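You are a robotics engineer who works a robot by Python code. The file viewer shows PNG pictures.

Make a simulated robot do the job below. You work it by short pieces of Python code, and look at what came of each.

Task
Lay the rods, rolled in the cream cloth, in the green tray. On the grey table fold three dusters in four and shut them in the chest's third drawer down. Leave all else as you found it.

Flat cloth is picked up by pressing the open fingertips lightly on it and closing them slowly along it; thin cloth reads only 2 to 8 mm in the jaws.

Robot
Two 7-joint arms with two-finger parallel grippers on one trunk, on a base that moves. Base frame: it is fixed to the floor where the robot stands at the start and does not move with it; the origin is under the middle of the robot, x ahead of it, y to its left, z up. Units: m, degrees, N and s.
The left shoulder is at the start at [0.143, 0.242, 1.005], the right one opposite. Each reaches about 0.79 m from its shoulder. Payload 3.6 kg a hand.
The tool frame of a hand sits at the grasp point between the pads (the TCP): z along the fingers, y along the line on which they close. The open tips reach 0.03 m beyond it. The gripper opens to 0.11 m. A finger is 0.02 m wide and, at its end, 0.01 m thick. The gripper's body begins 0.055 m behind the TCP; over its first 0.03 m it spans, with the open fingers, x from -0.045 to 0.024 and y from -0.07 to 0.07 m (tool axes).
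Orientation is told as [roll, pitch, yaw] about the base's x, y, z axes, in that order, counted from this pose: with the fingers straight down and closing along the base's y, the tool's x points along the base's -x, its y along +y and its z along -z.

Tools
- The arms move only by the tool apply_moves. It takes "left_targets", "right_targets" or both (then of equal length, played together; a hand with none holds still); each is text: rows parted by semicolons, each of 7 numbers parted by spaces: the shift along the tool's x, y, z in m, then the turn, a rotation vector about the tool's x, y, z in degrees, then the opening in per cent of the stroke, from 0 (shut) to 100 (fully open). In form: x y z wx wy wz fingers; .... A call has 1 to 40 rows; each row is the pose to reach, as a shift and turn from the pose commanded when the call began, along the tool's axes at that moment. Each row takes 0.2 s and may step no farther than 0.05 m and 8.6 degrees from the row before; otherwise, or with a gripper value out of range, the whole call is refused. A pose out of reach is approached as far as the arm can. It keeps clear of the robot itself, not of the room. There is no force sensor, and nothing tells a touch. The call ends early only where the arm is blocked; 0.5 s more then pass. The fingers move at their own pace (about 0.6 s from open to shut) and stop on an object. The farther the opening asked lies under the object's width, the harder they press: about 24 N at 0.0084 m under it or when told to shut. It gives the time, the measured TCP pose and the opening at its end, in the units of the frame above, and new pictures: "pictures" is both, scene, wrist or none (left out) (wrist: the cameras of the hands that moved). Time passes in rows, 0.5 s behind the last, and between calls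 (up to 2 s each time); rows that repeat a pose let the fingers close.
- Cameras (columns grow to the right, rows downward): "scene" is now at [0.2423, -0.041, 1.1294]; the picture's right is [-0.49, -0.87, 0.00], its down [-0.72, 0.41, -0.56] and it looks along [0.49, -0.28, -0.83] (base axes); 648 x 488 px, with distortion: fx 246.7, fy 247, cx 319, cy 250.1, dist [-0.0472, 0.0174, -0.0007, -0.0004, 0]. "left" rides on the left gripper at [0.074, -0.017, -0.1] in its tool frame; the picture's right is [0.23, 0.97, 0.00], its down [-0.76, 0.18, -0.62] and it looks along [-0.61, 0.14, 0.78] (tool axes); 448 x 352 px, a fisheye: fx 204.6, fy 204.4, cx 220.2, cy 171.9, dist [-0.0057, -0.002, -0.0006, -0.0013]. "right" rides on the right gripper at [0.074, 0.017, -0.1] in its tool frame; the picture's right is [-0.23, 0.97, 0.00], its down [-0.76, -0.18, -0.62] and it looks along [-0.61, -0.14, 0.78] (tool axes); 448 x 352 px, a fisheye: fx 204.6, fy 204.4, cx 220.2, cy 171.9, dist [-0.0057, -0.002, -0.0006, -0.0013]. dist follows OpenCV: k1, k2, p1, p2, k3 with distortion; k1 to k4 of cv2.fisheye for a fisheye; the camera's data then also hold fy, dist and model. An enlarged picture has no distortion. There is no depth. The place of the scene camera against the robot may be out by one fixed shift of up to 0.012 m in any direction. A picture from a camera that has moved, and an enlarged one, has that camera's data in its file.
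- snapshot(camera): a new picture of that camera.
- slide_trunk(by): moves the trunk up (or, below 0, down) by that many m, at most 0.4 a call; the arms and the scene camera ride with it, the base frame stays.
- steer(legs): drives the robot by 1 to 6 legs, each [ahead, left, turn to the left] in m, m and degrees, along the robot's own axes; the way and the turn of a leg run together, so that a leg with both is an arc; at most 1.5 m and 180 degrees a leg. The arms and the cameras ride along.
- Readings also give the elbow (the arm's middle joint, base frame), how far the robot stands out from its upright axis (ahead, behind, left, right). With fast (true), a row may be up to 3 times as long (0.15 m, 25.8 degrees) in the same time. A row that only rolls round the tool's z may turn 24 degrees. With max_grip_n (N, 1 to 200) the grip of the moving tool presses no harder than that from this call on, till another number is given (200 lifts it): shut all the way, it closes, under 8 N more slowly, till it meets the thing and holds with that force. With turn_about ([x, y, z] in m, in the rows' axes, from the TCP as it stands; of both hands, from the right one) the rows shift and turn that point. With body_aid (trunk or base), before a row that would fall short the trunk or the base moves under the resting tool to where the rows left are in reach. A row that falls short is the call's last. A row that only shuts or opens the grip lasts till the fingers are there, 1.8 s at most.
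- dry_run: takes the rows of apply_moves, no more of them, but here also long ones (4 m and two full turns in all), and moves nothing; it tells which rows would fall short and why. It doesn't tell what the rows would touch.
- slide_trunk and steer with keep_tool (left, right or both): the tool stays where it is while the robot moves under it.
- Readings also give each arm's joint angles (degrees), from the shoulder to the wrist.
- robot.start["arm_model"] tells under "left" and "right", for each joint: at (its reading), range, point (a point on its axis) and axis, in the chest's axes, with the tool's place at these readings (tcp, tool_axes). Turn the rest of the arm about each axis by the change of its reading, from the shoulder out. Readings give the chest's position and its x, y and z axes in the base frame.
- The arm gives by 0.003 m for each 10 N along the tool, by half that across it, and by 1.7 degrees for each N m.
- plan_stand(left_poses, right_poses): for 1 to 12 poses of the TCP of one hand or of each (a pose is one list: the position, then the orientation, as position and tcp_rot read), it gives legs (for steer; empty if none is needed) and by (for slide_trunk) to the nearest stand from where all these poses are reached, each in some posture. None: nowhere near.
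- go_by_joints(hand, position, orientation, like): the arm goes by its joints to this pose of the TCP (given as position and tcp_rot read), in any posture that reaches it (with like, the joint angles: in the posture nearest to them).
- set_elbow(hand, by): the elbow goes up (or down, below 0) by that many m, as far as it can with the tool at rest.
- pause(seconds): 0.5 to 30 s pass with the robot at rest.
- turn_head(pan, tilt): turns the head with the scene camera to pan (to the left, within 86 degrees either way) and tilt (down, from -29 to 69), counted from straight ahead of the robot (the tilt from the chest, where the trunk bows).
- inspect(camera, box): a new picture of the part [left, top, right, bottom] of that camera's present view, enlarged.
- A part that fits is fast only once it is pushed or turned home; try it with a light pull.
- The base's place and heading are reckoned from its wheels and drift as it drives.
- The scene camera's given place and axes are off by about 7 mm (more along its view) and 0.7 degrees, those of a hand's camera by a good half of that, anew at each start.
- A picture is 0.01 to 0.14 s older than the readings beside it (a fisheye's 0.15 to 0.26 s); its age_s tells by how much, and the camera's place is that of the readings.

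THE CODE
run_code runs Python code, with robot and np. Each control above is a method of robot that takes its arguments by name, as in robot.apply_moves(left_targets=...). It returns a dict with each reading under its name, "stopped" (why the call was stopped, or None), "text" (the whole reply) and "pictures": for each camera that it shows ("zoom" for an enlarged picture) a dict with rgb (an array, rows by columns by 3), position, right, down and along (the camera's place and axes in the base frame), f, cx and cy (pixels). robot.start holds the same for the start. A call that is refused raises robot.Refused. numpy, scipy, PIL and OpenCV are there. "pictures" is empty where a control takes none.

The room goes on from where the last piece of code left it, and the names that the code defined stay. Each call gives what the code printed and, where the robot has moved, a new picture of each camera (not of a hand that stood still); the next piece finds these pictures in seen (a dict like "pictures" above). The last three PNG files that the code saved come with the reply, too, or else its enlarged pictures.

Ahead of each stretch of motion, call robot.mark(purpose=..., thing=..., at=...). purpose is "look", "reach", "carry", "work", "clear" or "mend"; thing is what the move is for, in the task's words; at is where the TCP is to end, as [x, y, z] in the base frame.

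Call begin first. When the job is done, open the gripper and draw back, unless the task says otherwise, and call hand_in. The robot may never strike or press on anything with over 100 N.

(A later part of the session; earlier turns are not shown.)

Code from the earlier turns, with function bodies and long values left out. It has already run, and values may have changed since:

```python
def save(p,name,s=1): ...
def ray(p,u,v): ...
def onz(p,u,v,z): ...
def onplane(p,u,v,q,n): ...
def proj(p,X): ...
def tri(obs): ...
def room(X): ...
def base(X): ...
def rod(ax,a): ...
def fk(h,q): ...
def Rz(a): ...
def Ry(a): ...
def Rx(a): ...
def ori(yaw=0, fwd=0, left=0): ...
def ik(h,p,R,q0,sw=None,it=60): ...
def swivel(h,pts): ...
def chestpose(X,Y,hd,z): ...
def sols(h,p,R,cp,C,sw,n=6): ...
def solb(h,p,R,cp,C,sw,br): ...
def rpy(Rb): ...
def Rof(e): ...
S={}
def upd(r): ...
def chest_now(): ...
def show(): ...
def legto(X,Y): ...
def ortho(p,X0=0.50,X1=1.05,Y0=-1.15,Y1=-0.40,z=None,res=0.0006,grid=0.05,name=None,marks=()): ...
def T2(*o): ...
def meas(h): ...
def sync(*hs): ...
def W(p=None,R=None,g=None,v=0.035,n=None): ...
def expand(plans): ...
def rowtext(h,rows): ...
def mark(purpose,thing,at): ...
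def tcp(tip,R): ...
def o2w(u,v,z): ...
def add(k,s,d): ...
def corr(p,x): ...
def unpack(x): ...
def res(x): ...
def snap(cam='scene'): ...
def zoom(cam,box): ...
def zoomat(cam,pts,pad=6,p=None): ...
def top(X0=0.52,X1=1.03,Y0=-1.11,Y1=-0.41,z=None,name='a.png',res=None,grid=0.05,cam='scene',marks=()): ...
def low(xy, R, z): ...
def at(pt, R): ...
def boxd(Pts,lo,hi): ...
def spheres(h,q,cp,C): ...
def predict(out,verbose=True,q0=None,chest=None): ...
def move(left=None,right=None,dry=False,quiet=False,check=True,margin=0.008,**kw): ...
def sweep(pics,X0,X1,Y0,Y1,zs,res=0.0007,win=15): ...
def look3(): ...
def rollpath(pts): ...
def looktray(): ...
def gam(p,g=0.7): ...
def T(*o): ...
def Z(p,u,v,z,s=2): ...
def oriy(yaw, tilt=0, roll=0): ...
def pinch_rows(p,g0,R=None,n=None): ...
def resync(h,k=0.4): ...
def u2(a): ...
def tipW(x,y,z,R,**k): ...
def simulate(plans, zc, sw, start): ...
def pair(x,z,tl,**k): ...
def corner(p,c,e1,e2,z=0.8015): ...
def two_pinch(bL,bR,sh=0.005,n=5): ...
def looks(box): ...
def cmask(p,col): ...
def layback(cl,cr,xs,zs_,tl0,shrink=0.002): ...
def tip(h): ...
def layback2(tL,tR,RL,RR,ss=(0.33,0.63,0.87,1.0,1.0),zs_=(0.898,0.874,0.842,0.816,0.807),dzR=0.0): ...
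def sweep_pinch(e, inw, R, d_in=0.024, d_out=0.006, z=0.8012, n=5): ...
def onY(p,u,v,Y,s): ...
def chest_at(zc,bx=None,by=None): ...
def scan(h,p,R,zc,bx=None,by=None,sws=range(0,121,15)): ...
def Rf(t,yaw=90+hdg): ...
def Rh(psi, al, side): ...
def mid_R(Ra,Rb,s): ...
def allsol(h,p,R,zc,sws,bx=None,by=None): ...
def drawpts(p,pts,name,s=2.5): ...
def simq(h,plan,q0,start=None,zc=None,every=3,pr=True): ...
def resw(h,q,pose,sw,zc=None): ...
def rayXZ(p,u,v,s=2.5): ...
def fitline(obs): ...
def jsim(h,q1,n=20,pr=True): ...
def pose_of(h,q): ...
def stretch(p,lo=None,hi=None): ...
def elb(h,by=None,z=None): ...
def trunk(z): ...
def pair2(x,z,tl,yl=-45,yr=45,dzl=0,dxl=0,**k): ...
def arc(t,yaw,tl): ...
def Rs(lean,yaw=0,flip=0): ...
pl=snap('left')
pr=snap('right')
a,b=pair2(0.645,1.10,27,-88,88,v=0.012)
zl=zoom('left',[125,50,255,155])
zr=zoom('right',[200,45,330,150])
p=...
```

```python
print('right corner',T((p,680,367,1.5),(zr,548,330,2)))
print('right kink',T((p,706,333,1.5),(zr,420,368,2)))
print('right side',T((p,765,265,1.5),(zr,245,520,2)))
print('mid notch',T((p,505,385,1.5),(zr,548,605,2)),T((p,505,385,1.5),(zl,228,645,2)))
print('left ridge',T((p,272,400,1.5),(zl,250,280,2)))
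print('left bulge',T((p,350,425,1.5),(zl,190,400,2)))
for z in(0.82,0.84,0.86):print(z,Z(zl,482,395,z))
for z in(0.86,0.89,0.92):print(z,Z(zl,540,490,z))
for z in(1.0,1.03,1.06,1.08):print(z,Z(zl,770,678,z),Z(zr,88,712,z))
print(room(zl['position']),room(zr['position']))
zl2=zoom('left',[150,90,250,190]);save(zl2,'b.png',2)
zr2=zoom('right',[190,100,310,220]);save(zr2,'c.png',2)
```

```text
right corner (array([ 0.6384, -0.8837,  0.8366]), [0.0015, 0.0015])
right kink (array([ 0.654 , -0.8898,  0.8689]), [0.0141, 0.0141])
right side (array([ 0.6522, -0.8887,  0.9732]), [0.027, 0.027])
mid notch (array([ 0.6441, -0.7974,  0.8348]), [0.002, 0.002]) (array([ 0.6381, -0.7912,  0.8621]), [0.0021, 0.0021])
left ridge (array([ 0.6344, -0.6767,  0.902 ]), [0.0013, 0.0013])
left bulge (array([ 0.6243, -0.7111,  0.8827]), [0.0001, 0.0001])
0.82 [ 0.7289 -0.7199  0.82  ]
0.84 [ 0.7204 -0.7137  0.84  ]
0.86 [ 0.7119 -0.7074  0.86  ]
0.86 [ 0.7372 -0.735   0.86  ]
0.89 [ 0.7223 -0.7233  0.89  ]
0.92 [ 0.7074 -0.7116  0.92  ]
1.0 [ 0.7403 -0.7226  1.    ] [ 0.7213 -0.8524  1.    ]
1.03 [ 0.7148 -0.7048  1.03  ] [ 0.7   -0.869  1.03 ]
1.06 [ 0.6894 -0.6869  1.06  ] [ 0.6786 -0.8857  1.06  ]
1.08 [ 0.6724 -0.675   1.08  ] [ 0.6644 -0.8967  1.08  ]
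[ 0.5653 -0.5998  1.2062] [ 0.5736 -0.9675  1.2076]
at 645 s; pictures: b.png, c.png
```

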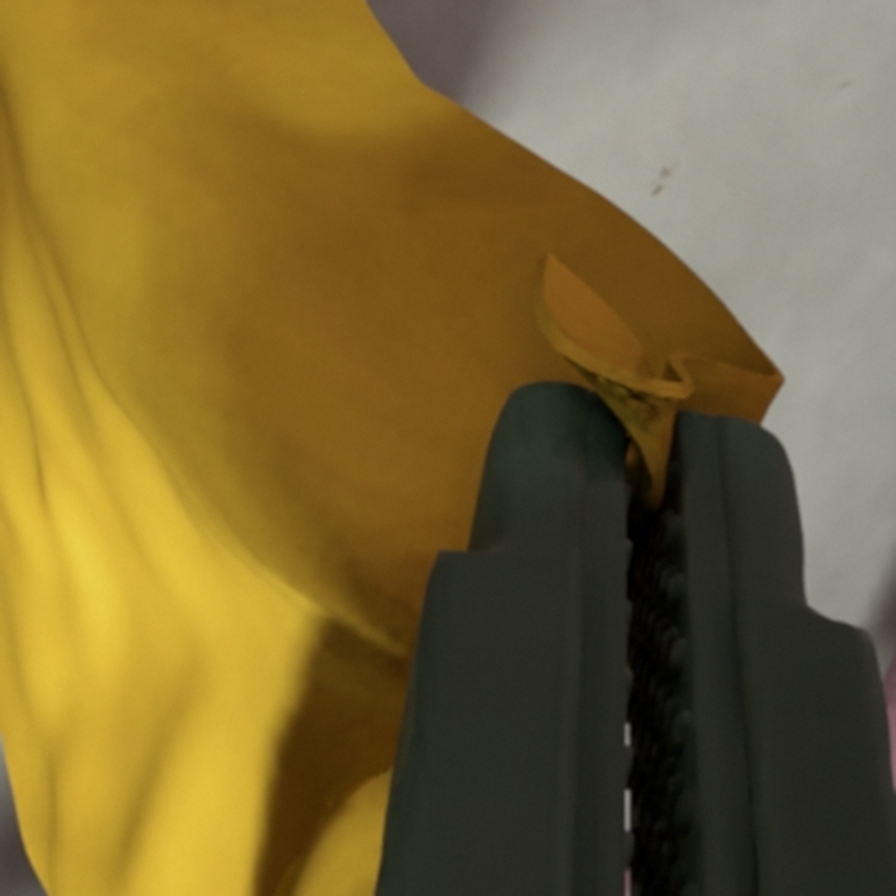

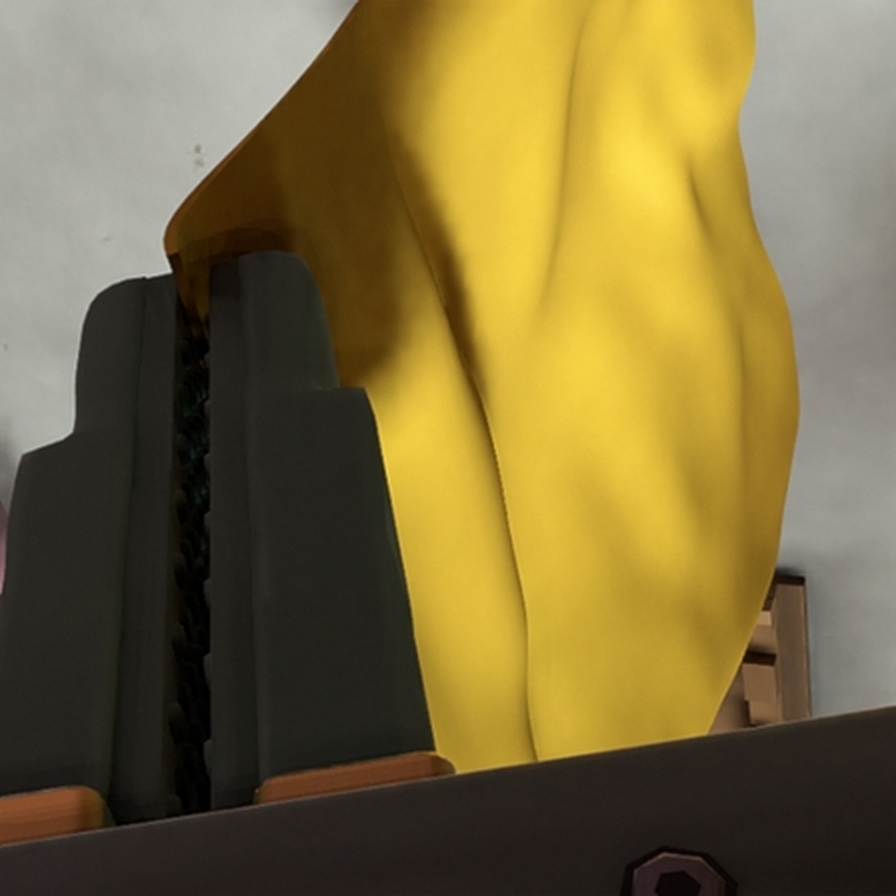

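```python
hw=0.109;yc=-0.775
for x,z,tl,yl in[(0.665,1.095,24,-45),(0.68,1.095,22,-45),(0.68,1.095,22,-35)]:
    a,b=pair2(x,z,tl,yl,88,v=0.015)
    print(x,z,tl);move(left=[a],right=[b],dry=True)
```

```text
0.665 1.095 24
 pred left 6 rows bad [] elbow [ 0.6  -0.4   1.21] [ 0.6  -0.39  1.21] q [55, 4, -79, 112, 92, -152, 77] [56, 5, -76, 114, 94, -147, 104]
 pred right 6 rows bad [] elbow [ 0.35 -0.99  1.11] [ 0.38 -0.98  1.11] q [6, 23, -10, 135, 81, -149, -9] [11, 24, -6, 140, 84, -145, -4]
  every row is in reach
0.68 1.095 22
 pred left 6 rows bad [] elbow [ 0.6  -0.4   1.21] [ 0.6  -0.39  1.21] q [55, 4, -79, 108, 91, -152, 76] [56, 5, -73, 113, 94, -145, 99]
 pred right 6 rows bad [] elbow [ 0.35 -0.99  1.11] [ 0.4  -0.98  1.12] q [6, 24, -12, 131, 81, -151, -8] [15, 24, -7, 139, 88, -146, -1]
  every row is in reach
0.68 1.095 22
 pred left 7 rows bad [] elbow [ 0.6  -0.4   1.21] [ 0.6  -0.39  1.21] q [55, 4, -79, 108, 91, -152, 77] [56, 5, -73, 113, 94, -144, 109]
 pred right 7 rows bad [] elbow [ 0.35 -0.99  1.11] [ 0.4  -0.98  1.12] q [6, 24, -12, 131, 81, -151, -8] [15, 24, -7, 139, 88, -145, -1]
  every row is in reach
at 645 s; pictures: scene
```

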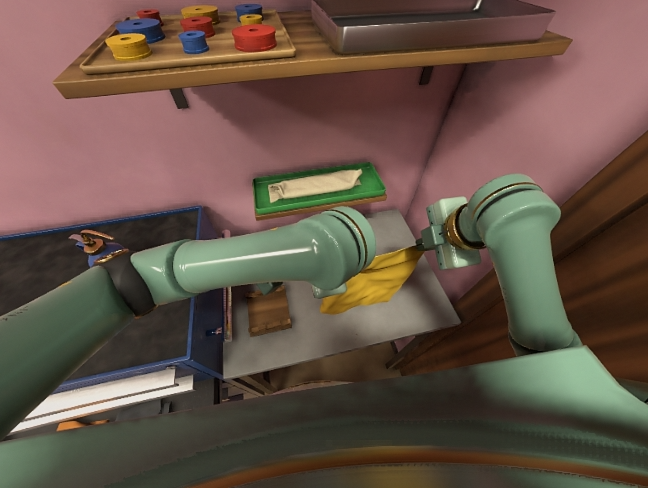

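```python
hw=0.109;yc=-0.775
a,b=pair2(0.675,1.092,22,-40,88,v=0.015)
mark('work','yellow duster',a['p'])
move(left=[a],right=[b])
def look3():
    global zl,zr,p
    x=tip('left')[0]
    zl=zoomat('left',[[x-0.07,-0.62,0.82],[x+0.1,-0.62,0.82],[x-0.07,-0.8,0.82],[x+0.1,-0.8,0.82],tip('left')],12)
    zr=zoomat('right',[[x-0.07,-0.94,0.82],[x+0.1,-0.94,0.82],[x-0.07,-0.75,0.82],[x+0.1,-0.75,0.82],tip('right')],12)
    p=zoomat('scene',[[0.55,-0.6,0.8],[0.55,-0.98,0.8],[0.85,-0.6,0.8],[0.85,-0.98,0.8],tip('left'),tip('right')],6)
    save(p,'a.png',1.5);save(zl,'b.png',2);save(zr,'c.png',2)
look3()
```

```text
left at [ 0.6622 -0.6654  1.1178] err mm [-1.6  0.6 -2. ] rot [ 0.2 -0.3  0.1] gap 0.0031 elb [ 0.62 -0.38  1.25] q [63, 7, -82, 110, 91, -134, 105] chest z 1.3904
right at [ 0.6652 -0.8832  1.119 ] err mm [ 1.4  0.8 -0.8] rot [-0.2  0.1 -0.1] gap 0.0019 elb [ 0.4  -1.02  1.14] q [16, 32, -18, 132, 86, -142, 0] chest z 1.3904
at 649 s; pictures: scene, right, left, a.png, b.png, c.png
```

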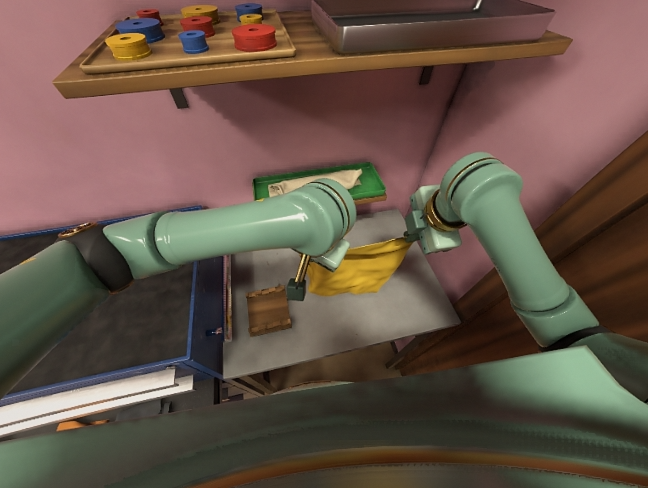

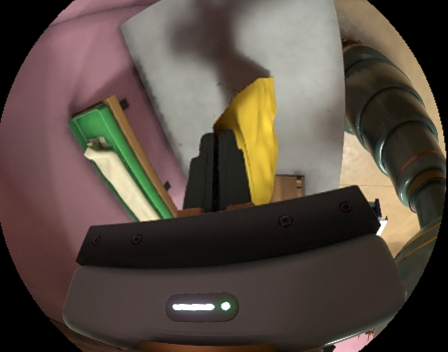

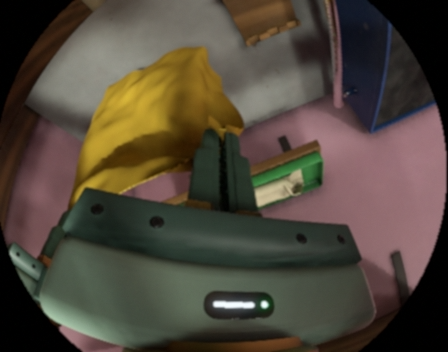

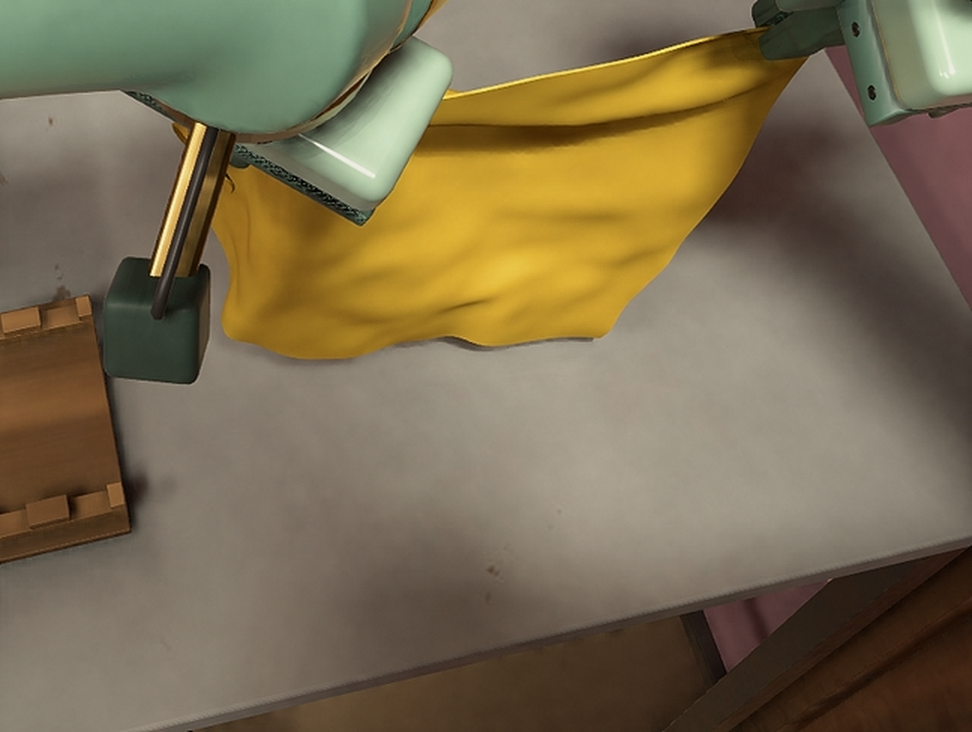

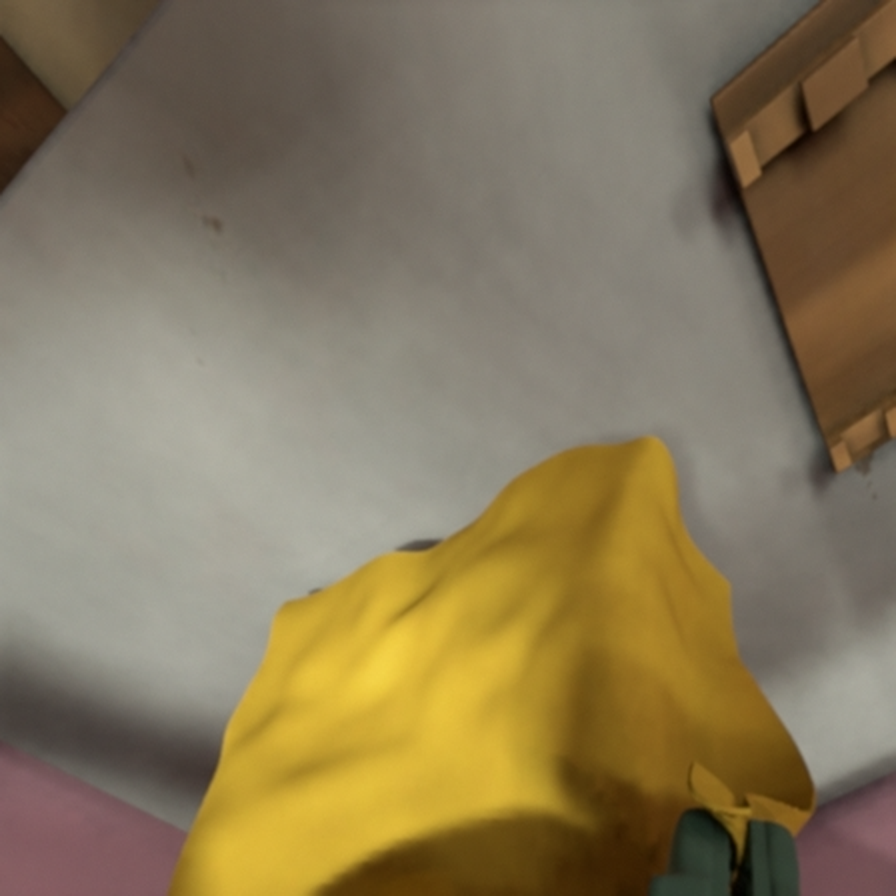

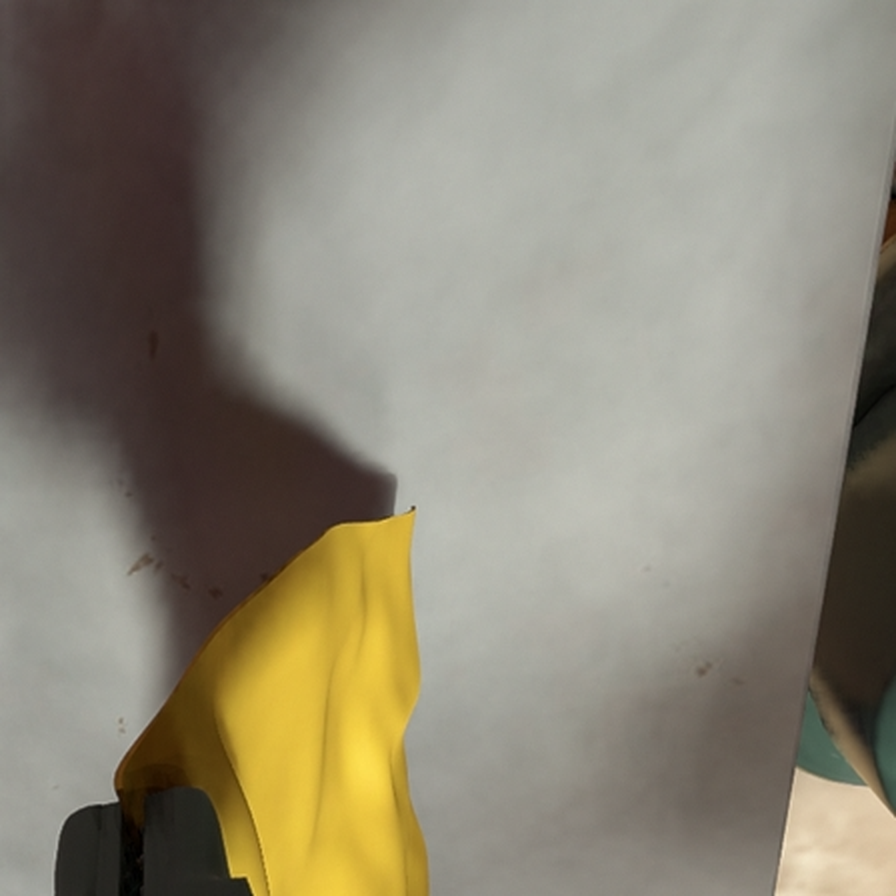

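```python
print('ridge',T((p,226,335,1.5),(zl,660,440,2)))
print('corner?',T((p,232,285,1.5),(zl,730,582,2)))
print('right corner',T((p,603,337,1.5),(zl,282,604,2)),T((p,603,337,1.5),(zr,413,510,2)))
print('notch',T((p,440,338,1.5),(zl,445,542,2)))
print('bulge',T((p,320,358,1.5),(zl,570,452,2)))
for z in(0.82,0.84,0.86):print(z,Z(zl,730,582,z))
for z in(0.86,0.89,0.92):print(z,Z(zl,738,655,z))
for z in(1.0,1.03,1.06,1.08):print(z,Z(zl,815,795,z))
q=zoomat('scene',[[0.66,-0.62,0.82],[0.78,-0.62,0.82],[0.66,-0.75,0.82],[0.675,-0.66,1.09]],4);save(q,'a.png',1.5)
pr=snap('right');save(zoom('right',[180,120,320,220]),'c.png',2)
```

```text
ridge (array([ 0.6467, -0.6514,  0.9765]), [0.0035, 0.0035])
corner? (array([ 0.5982, -0.6438,  1.122 ]), [0.0084, 0.0084])
right corner (array([ 0.6732, -0.862 ,  0.83  ]), [0.0018, 0.0018]) (array([ 0.676 , -0.8618,  0.8315]), [0.0015, 0.0015])
notch (array([ 0.6926, -0.7759,  0.8254]), [0.002, 0.002])
bulge (array([ 0.7003, -0.7077,  0.8069]), [0.0059, 0.0059])
0.82 [ 0.7859 -0.662   0.82  ]
0.84 [ 0.7736 -0.6602  0.84  ]
0.86 [ 0.7613 -0.6585  0.86  ]
0.86 [ 0.8007 -0.6722  0.86  ]
0.89 [ 0.7787 -0.6683  0.89  ]
0.92 [ 0.7566 -0.6644  0.92  ]
1.0 [ 0.7733 -0.6537  1.    ]
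1.03 [ 0.7391 -0.6499  1.03  ]
1.06 [ 0.7049 -0.6461  1.06  ]
1.08 [ 0.6821 -0.6435  1.08  ]
at 649 s; pictures: a.png, c.png
```

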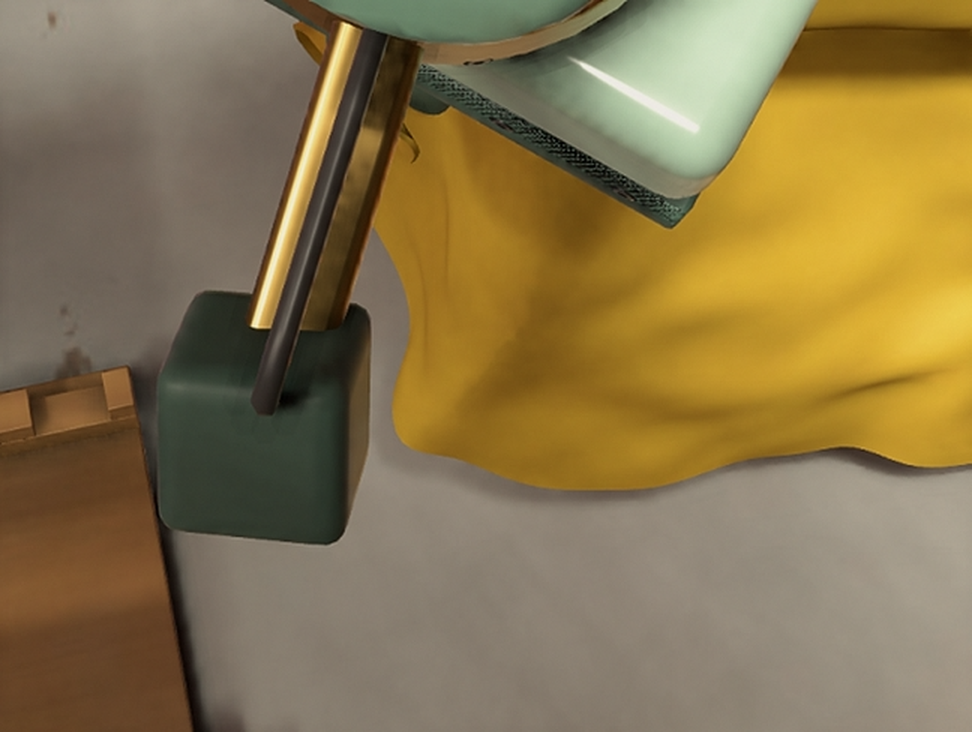

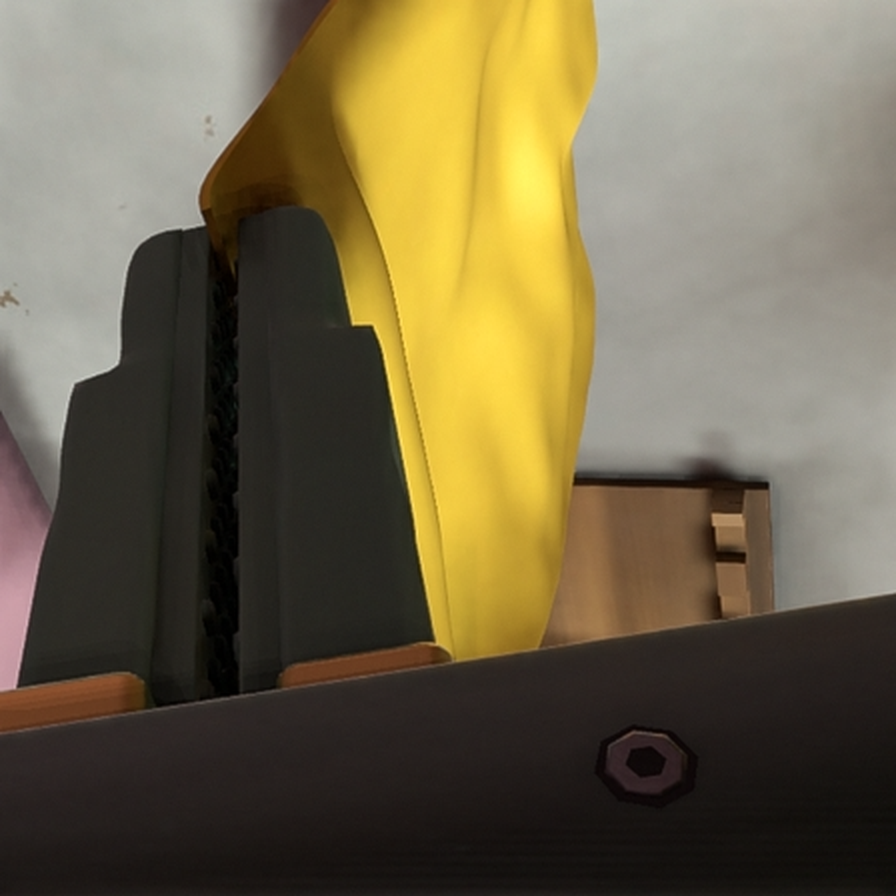

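```python
def pp(x,z,tl,y,yl=-40,yr=88,h=0.109,**k): return tipW(x,y+h,z,ori(yl,tl),**k),tipW(x,y-h,z,ori(yr,tl),**k)
path=[pp(0.775,1.088,20,-0.778,v=0.025),pp(0.755,1.062,18,-0.78,v=0.018),pp(0.70,1.04,16,-0.788,v=0.018),pp(0.625,0.998,12,-0.798,v=0.018),pp(0.575,0.935,4,-0.802,-60,v=0.018)]
Lp=[a for a,b in path];Rp=[b for a,b in path]
move(left=Lp,right=Rp,dry=True)
for h,pl_ in(('left',Lp),('right',Rp)):
    print(h);Q,bad,last=simq(h,pl_,S[h+'_joint angles'],every=3)
for tl in(0,-10,-20):
  for h,y,yw in(('left',-0.65,-88),('right',-0.87,88)):
    R=ori(yw,tl);print(h,tl,);
    print(allsol(h,tcp([0.715,y,0.808],R),R,1.33,[20,40]))
```

```text
pred left 21 rows bad [] elbow [ 0.55 -0.4   1.16] [ 0.62 -0.38  1.25] q [45, 3, -87, 87, 77, -131, 70] [63, 7, -72, 105, 89, -114, 98]
 pred right 21 rows bad [] elbow [ 0.29 -1.02  1.12] [ 0.47 -0.98  1.15] q [-6, 23, -19, 107, 69, -141, -22] [31, 32, -14, 127, 85, -122, -3]
  every row is in reach
left
   0 [  63    7  -79  105   89 -131   98] [ 0.62 -0.38  1.24] 65 True
   3 [  63    6  -74   92   83 -123   82] [ 0.62 -0.39  1.25] 62 True
   6 [  60    5  -74   88   81 -119   78] [ 0.61 -0.39  1.23] 60 True
   9 [  58    5  -77   94   82 -122   85] [ 0.6  -0.39  1.22] 60 True
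   12 [  54    4  -80   97   82 -124   91] [ 0.59 -0.4   1.2 ] 59 True
   15 [  51    3  -83  100   81 -124   95] [ 0.58 -0.4   1.19] 57 True
   18 [  47    3  -86   97   78 -118   80] [ 0.56 -0.4   1.17] 55 True
   20 [  45    3  -87   94   77 -114   70] [ 0.55 -0.4   1.16] 55 True
right
   0 [  19   30  -18  127   85 -141   -3] [ 0.41 -1.01  1.14] 35 True
   3 [  28   25  -19  113   80 -138  -12] [ 0.45 -0.99  1.14] 31 True
   6 [  26   24  -19  109   76 -134  -16] [ 0.45 -0.98  1.14] 30 True
   9 [  19   27  -18  116   78 -134  -14] [ 0.41 -1.    1.13] 33 True
   12 [  11   30  -16  121   77 -132  -14] [ 0.37 -1.01  1.12] 35 True
   15 [   2   32  -14  126   75 -129  -16] [ 0.33 -1.02  1.12] 38 True
   18 [  -3   32  -14  123   71 -125  -20] [ 0.3  -1.02  1.12] 39 True
   20 [  -6   32  -15  121   69 -122  -22] [ 0.29 -1.02  1.12] 40 True
left 0
  sw 20 [32, -8, -45, 61, 48, -105, -9] [0.51, -0.45, 1.07] chest 0.06 torso 0.19
  sw 40 [40, -2, -62, 61, 62, -100, -2] [0.54, -0.43, 1.09] chest 0.059 torso 0.21
None
right 0
  sw 20 [20, 11, -18, 79, 53, -113, -39] [0.43, -0.92, 1.04] table 0.086 torso 0.23
  sw 40 [26, 22, -36, 79, 64, -106, -31] [0.45, -0.97, 1.07] table 0.086 torso 0.27
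None
left -10
  sw 20 [39, -12, -41, 46, 56, -107, -13] [0.54, -0.47, 1.1] rack 0.063 torso 0.19
  sw 40 [45, -7, -59, 46, 72, -101, -9] [0.56, -0.45, 1.11] rack 0.063 torso 0.2
None
right -10
  sw 20 [28, 9, -19, 67, 60, -122, -36] [0.47, -0.91, 1.06] shelf 0.071 torso 0.24
  sw 40 [33, 19, -37, 67, 73, -114, -30] [0.48, -0.95, 1.08] shelf 0.071 torso 0.26
None
left -20
None
right -20
  sw 20 [37, 7, -20, 50, 64, -126, -36] [0.51, -0.9, 1.09] shelf 0.034 torso 0.24
  sw 40 [41, 14, -39, 50, 79, -119, -32] [0.52, -0.93, 1.1] shelf 0.034 torso 0.26
None
at 649 s; pictures: scene
```

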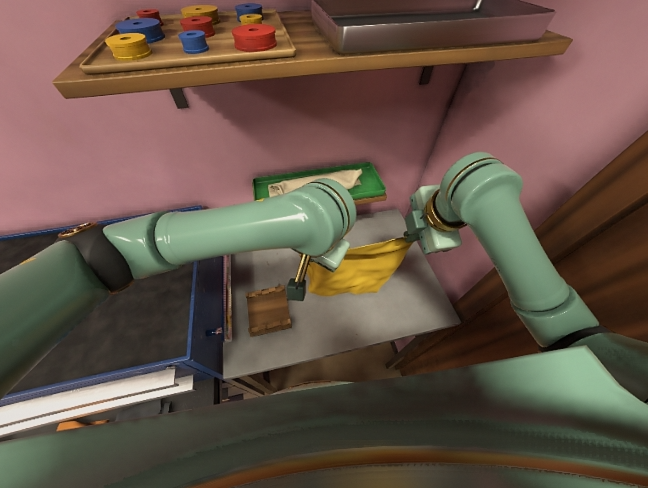

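```python
mark('work','yellow duster',Rp[2]['p'])
elb('right',z=1.085)
move(left=Lp[:3],right=Rp[:3])
def look3(xe=0.76):
    global zl,zr,p
    zl=zoomat('left',[[xe-0.09,-0.58,0.81],[xe+0.08,-0.58,0.81],[xe-0.09,-0.8,0.81],[xe+0.08,-0.8,0.81],tip('left')],8)
    zr=zoomat('right',[[xe-0.09,-0.94,0.81],[xe+0.08,-0.94,0.81],[xe-0.09,-0.75,0.81],[xe+0.08,-0.75,0.81],tip('right')],8)
    p=zoomat('scene',[[0.55,-0.58,0.8],[0.55,-0.98,0.8],[0.85,-0.58,0.8],[0.85,-0.98,0.8],tip('left'),tip('right')],6)
    save(p,'a.png',1.5);save(zl,'b.png',2);save(zr,'c.png',2)
look3()
```

```text
right elbow [ 0.389 -0.946  1.1  ] None [13, 17, -8, 131, 88, -159, -2] err [ 0.8  0.3 -0.5]
left at [ 0.6923 -0.6784  1.067 ] err mm [ 0.6  0.6 -1.8] rot [-0.2 -0.1  0.2] gap 0.0031 elb [ 0.6  -0.39  1.22] q [57, 5, -78, 95, 82, -122, 87] chest z 1.3906
right at [ 0.6921 -0.8978  1.0697] err mm [ 0.4 -0.8  0.9] rot [-0.2  0.1  0.1] gap 0.0019 elb [ 0.4  -0.99  1.12] q [16, 24, -14, 118, 78, -138, -15] chest z 1.3906
at 654 s; pictures: scene, right, left, a.png, b.png, c.png
```

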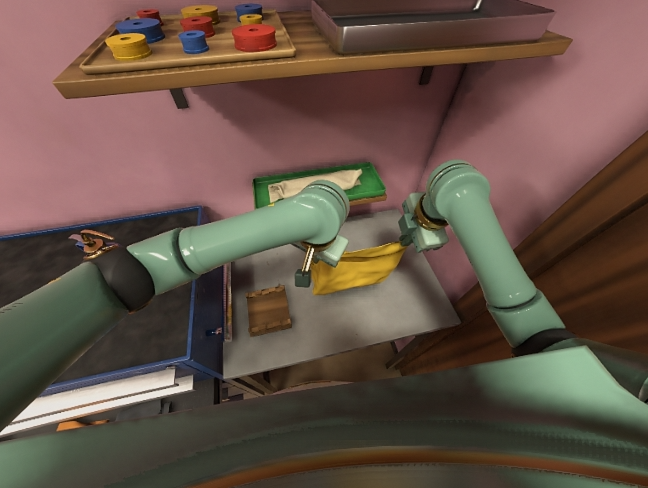

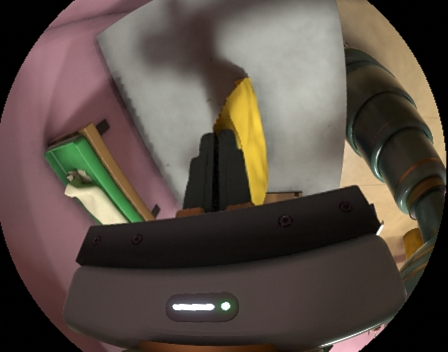

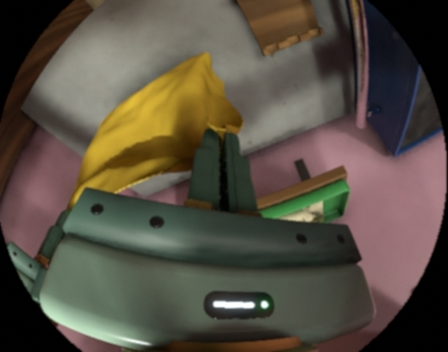

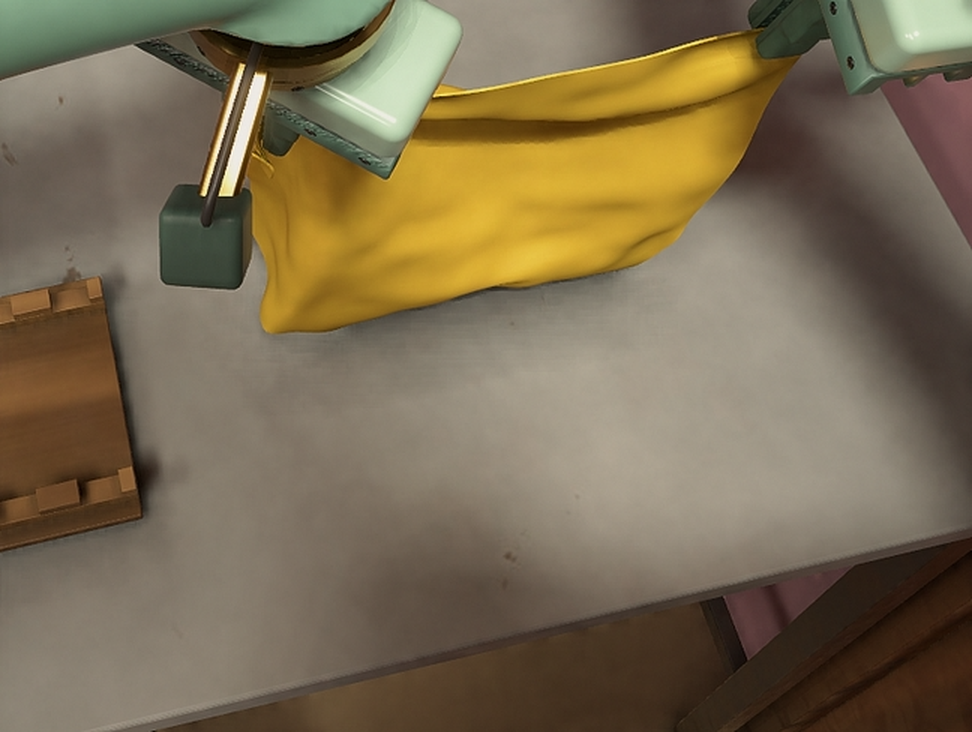

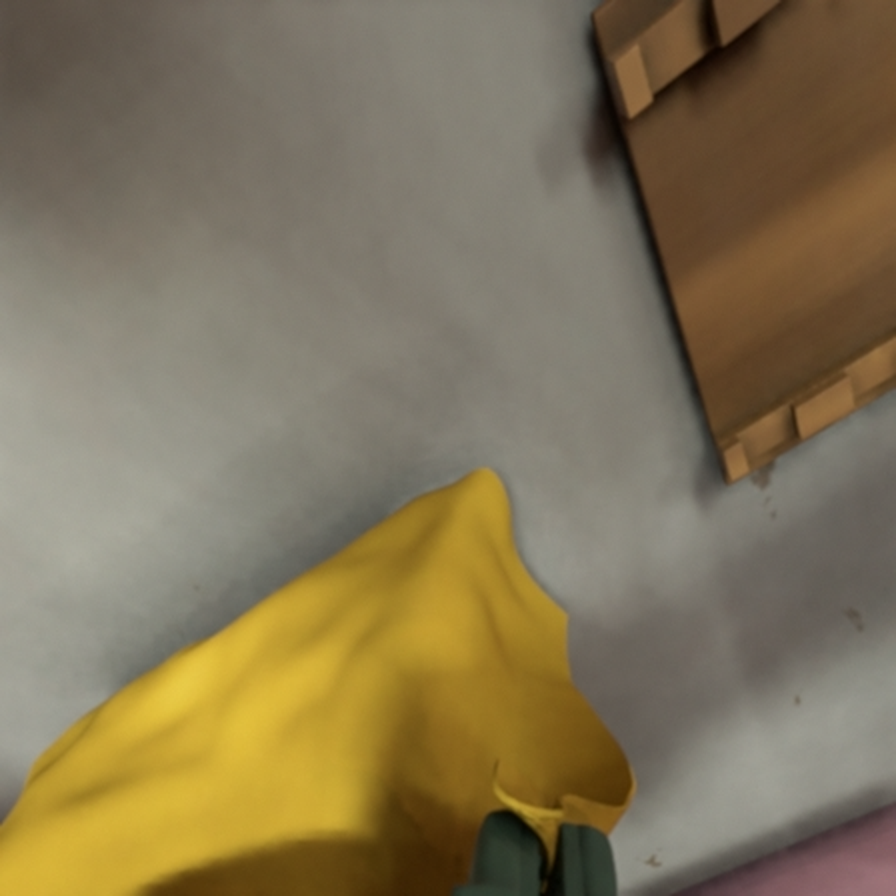

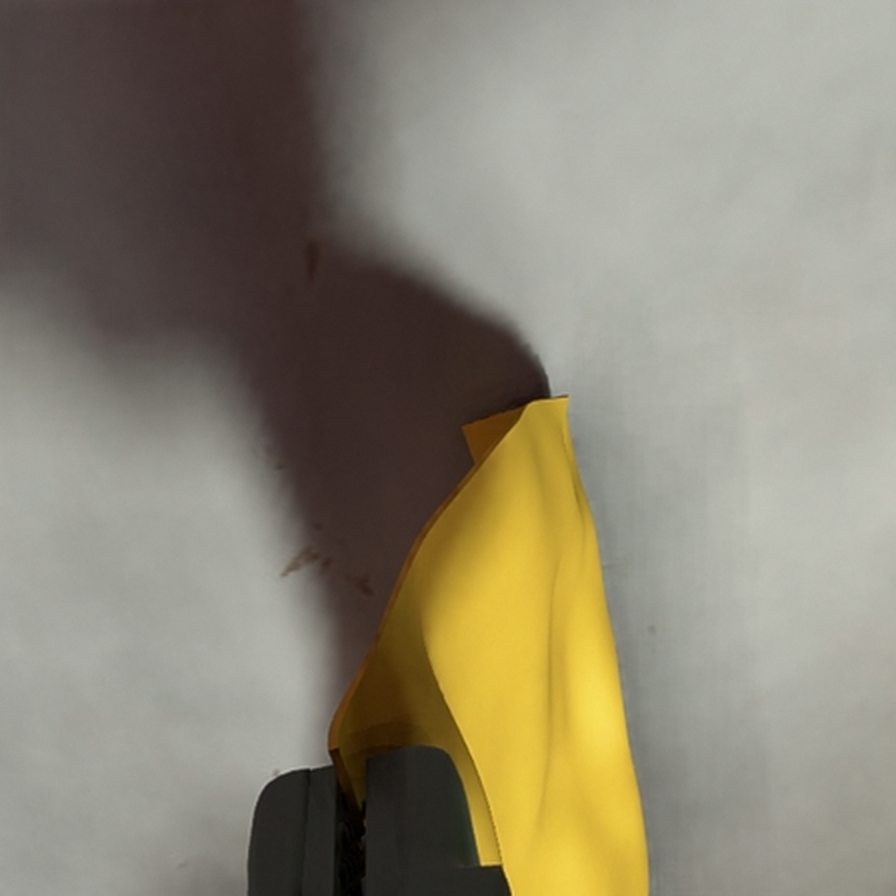

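```python
for z in(0.802,0.815,0.83):print(z,'L corner',Z(zl,568,615,z),'ridge',Z(zl,488,468,z),'R corner',Z(zr,463,425,z),'R bend',Z(zr,567,397,z))
print(Z(p,268,332,0.805,1.5),Z(p,640,263,0.805,1.5))
q=zoomat('left',[[0.70,-0.63,0.80],[0.86,-0.63,0.80],[0.70,-0.72,0.80],[0.86,-0.72,0.80]],4);save(q,'b.png',2)
```

```text
0.802 L corner [ 0.7912 -0.6743  0.802 ] ridge [ 0.719  -0.6776  0.802 ] R corner [ 0.7439 -0.8822  0.802 ] R bend [ 0.7138 -0.8838  0.802 ]
0.815 L corner [ 0.7839 -0.6731  0.815 ] ridge [ 0.7144 -0.6763  0.815 ] R corner [ 0.7405 -0.8854  0.815 ] R bend [ 0.7114 -0.887   0.815 ]
0.83 L corner [ 0.7754 -0.6718  0.83  ] ridge [ 0.7092 -0.6748  0.83  ] R corner [ 0.7365 -0.8891  0.83  ] R bend [ 0.7087 -0.8906  0.83  ]
[ 0.7182 -0.6777  0.805 ] [ 0.7167 -0.8934  0.805 ]
at 654 s; pictures: b.png
```

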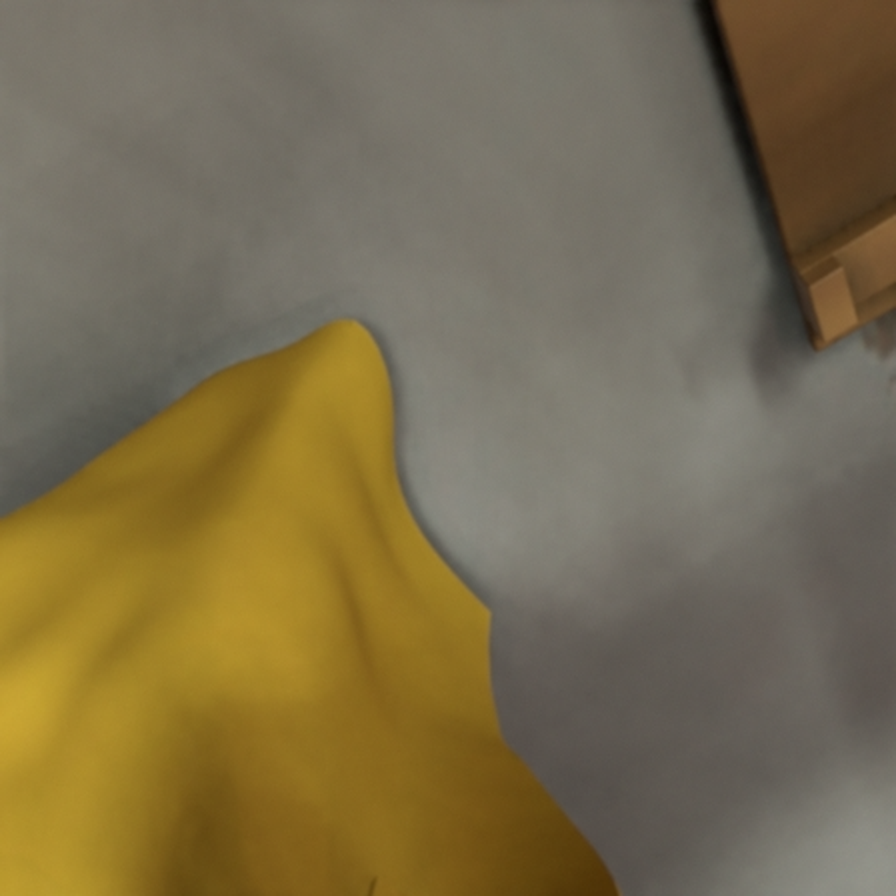

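```python
a,b=pp(0.635,1.003,12,-0.758,-32,v=0.018)
mark('work','yellow duster',a['p'])
move(left=[a],right=[b])
look3(0.74)
```

```text
left at [ 0.6279 -0.6492  1.0299] err mm [-0.8 -0.2 -2.4] rot [-0.2  0.2 -0.1] gap 0.0031 elb [ 0.58 -0.36  1.19] q [51, 11, -83, 106, 82, -123, 102] chest z 1.3904
right at [ 0.6274 -0.8677  1.0333] err mm [-1.4 -0.7  1. ] rot [-0.  -0.1 -0. ] gap 0.0019 elb [ 0.35 -0.98  1.1 ] q [5, 24, -18, 126, 74, -138, -10] chest z 1.3904
at 656 s; pictures: scene, right, left, a.png, b.png, c.png
```

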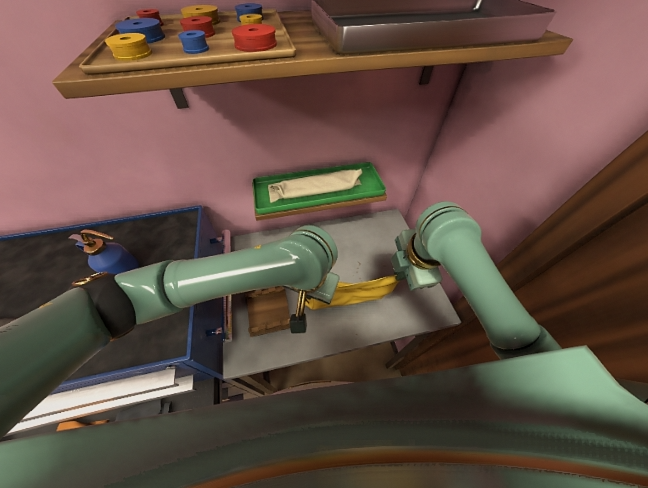

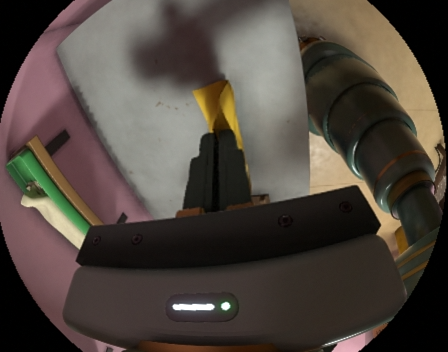

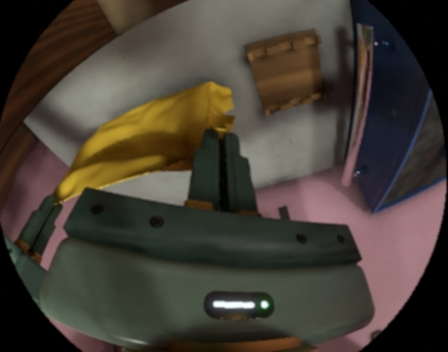

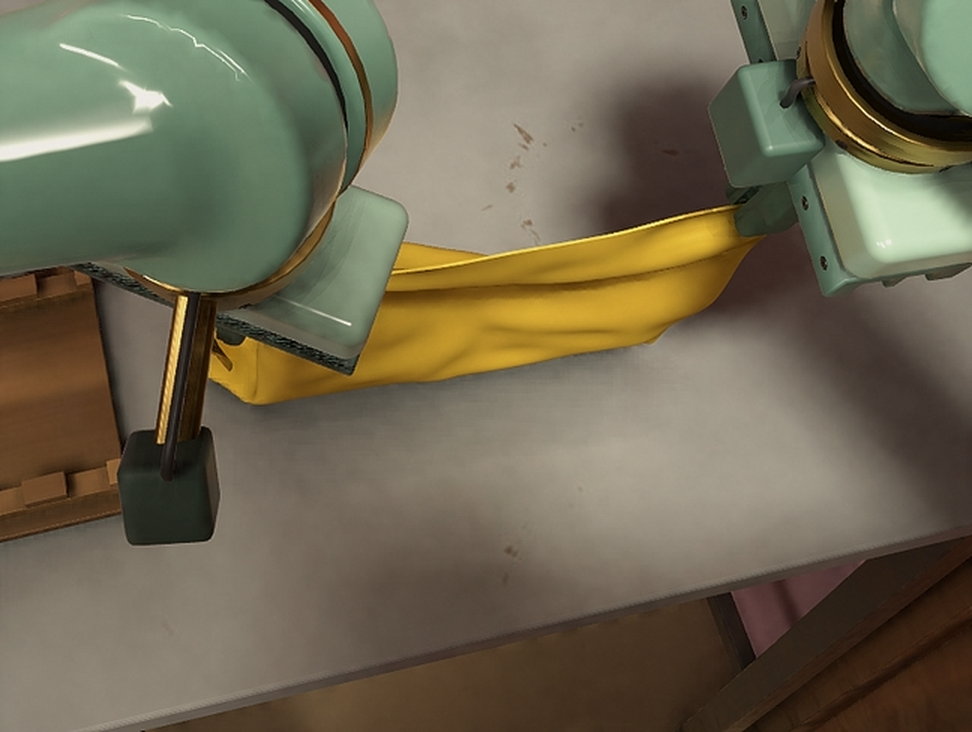

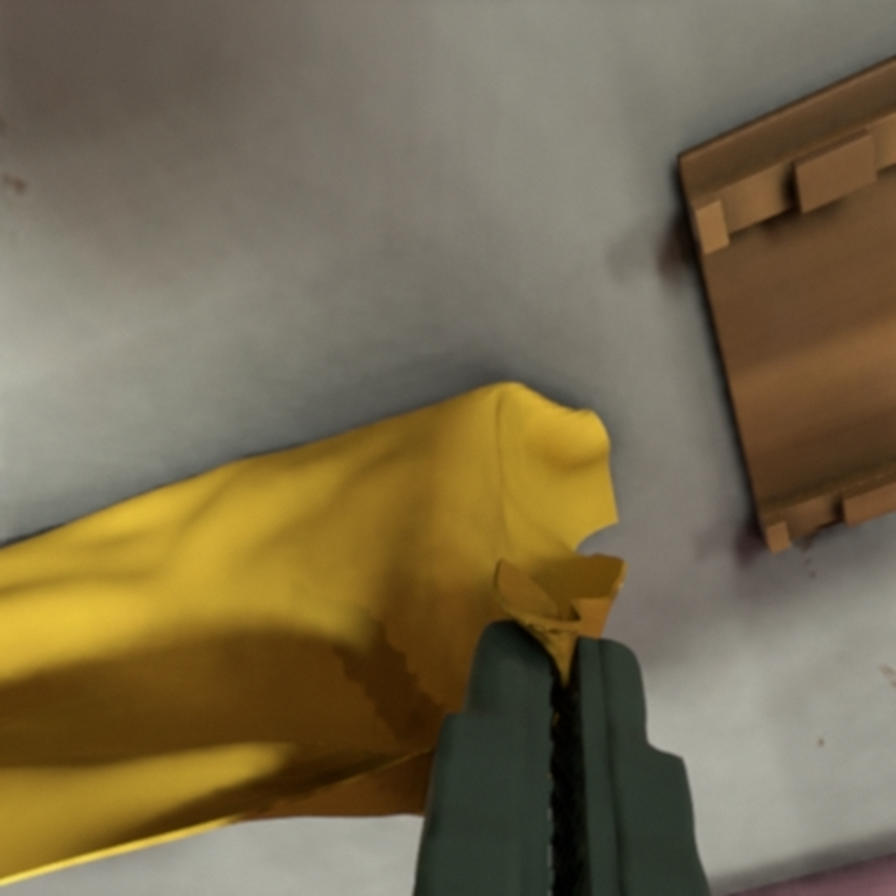

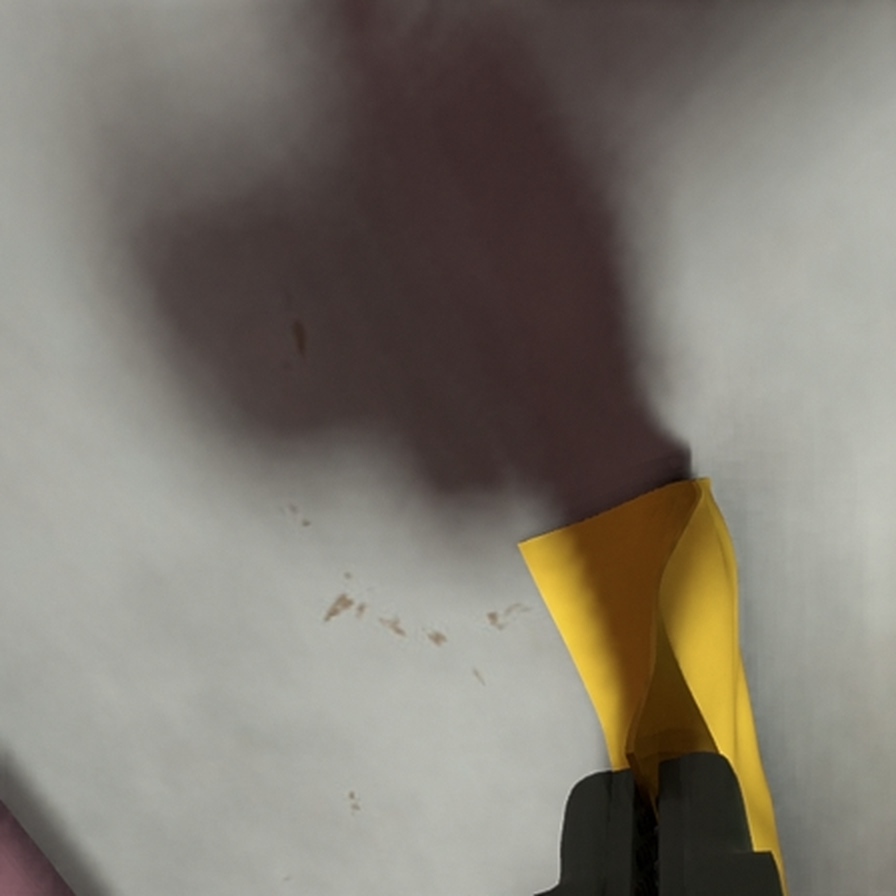

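```python
for nm,(u,v) in dict(a=(510,385),b=(592,412),c=(617,520),d=(578,548)).items():print(nm,Z(zl,u,v,0.805),Z(zl,u,v,0.83))
print('R corner',Z(zr,520,543,0.802),'bend',Z(zr,708,480,0.805),'edge',Z(zr,610,765,0.802))
q=zoomat('left',[[0.64,-0.60,0.80],[0.80,-0.60,0.80],[0.64,-0.70,0.80],[0.80,-0.70,0.80]],4);save(q,'b.png',2)
q2=zoomat('scene',[[0.64,-0.60,0.80],[0.80,-0.60,0.80],[0.64,-0.74,0.80],[0.80,-0.74,0.80]],4);save(q2,'a.png',1.5)
```

```text
a [ 0.6763 -0.6642  0.805 ] [ 0.6649 -0.6609  0.83  ]
b [ 0.6949 -0.6412  0.805 ] [ 0.6821 -0.6398  0.83  ]
c [ 0.7385 -0.6446  0.805 ] [ 0.7221 -0.6429  0.83  ]
d [ 0.7448 -0.6622  0.805 ] [ 0.7279 -0.6591  0.83  ]
R corner [ 0.7266 -0.8592  0.802 ] bend [ 0.6598 -0.8654  0.805 ] edge [ 0.7211 -0.7747  0.802 ]
at 656 s; pictures: b.png, a.png
```

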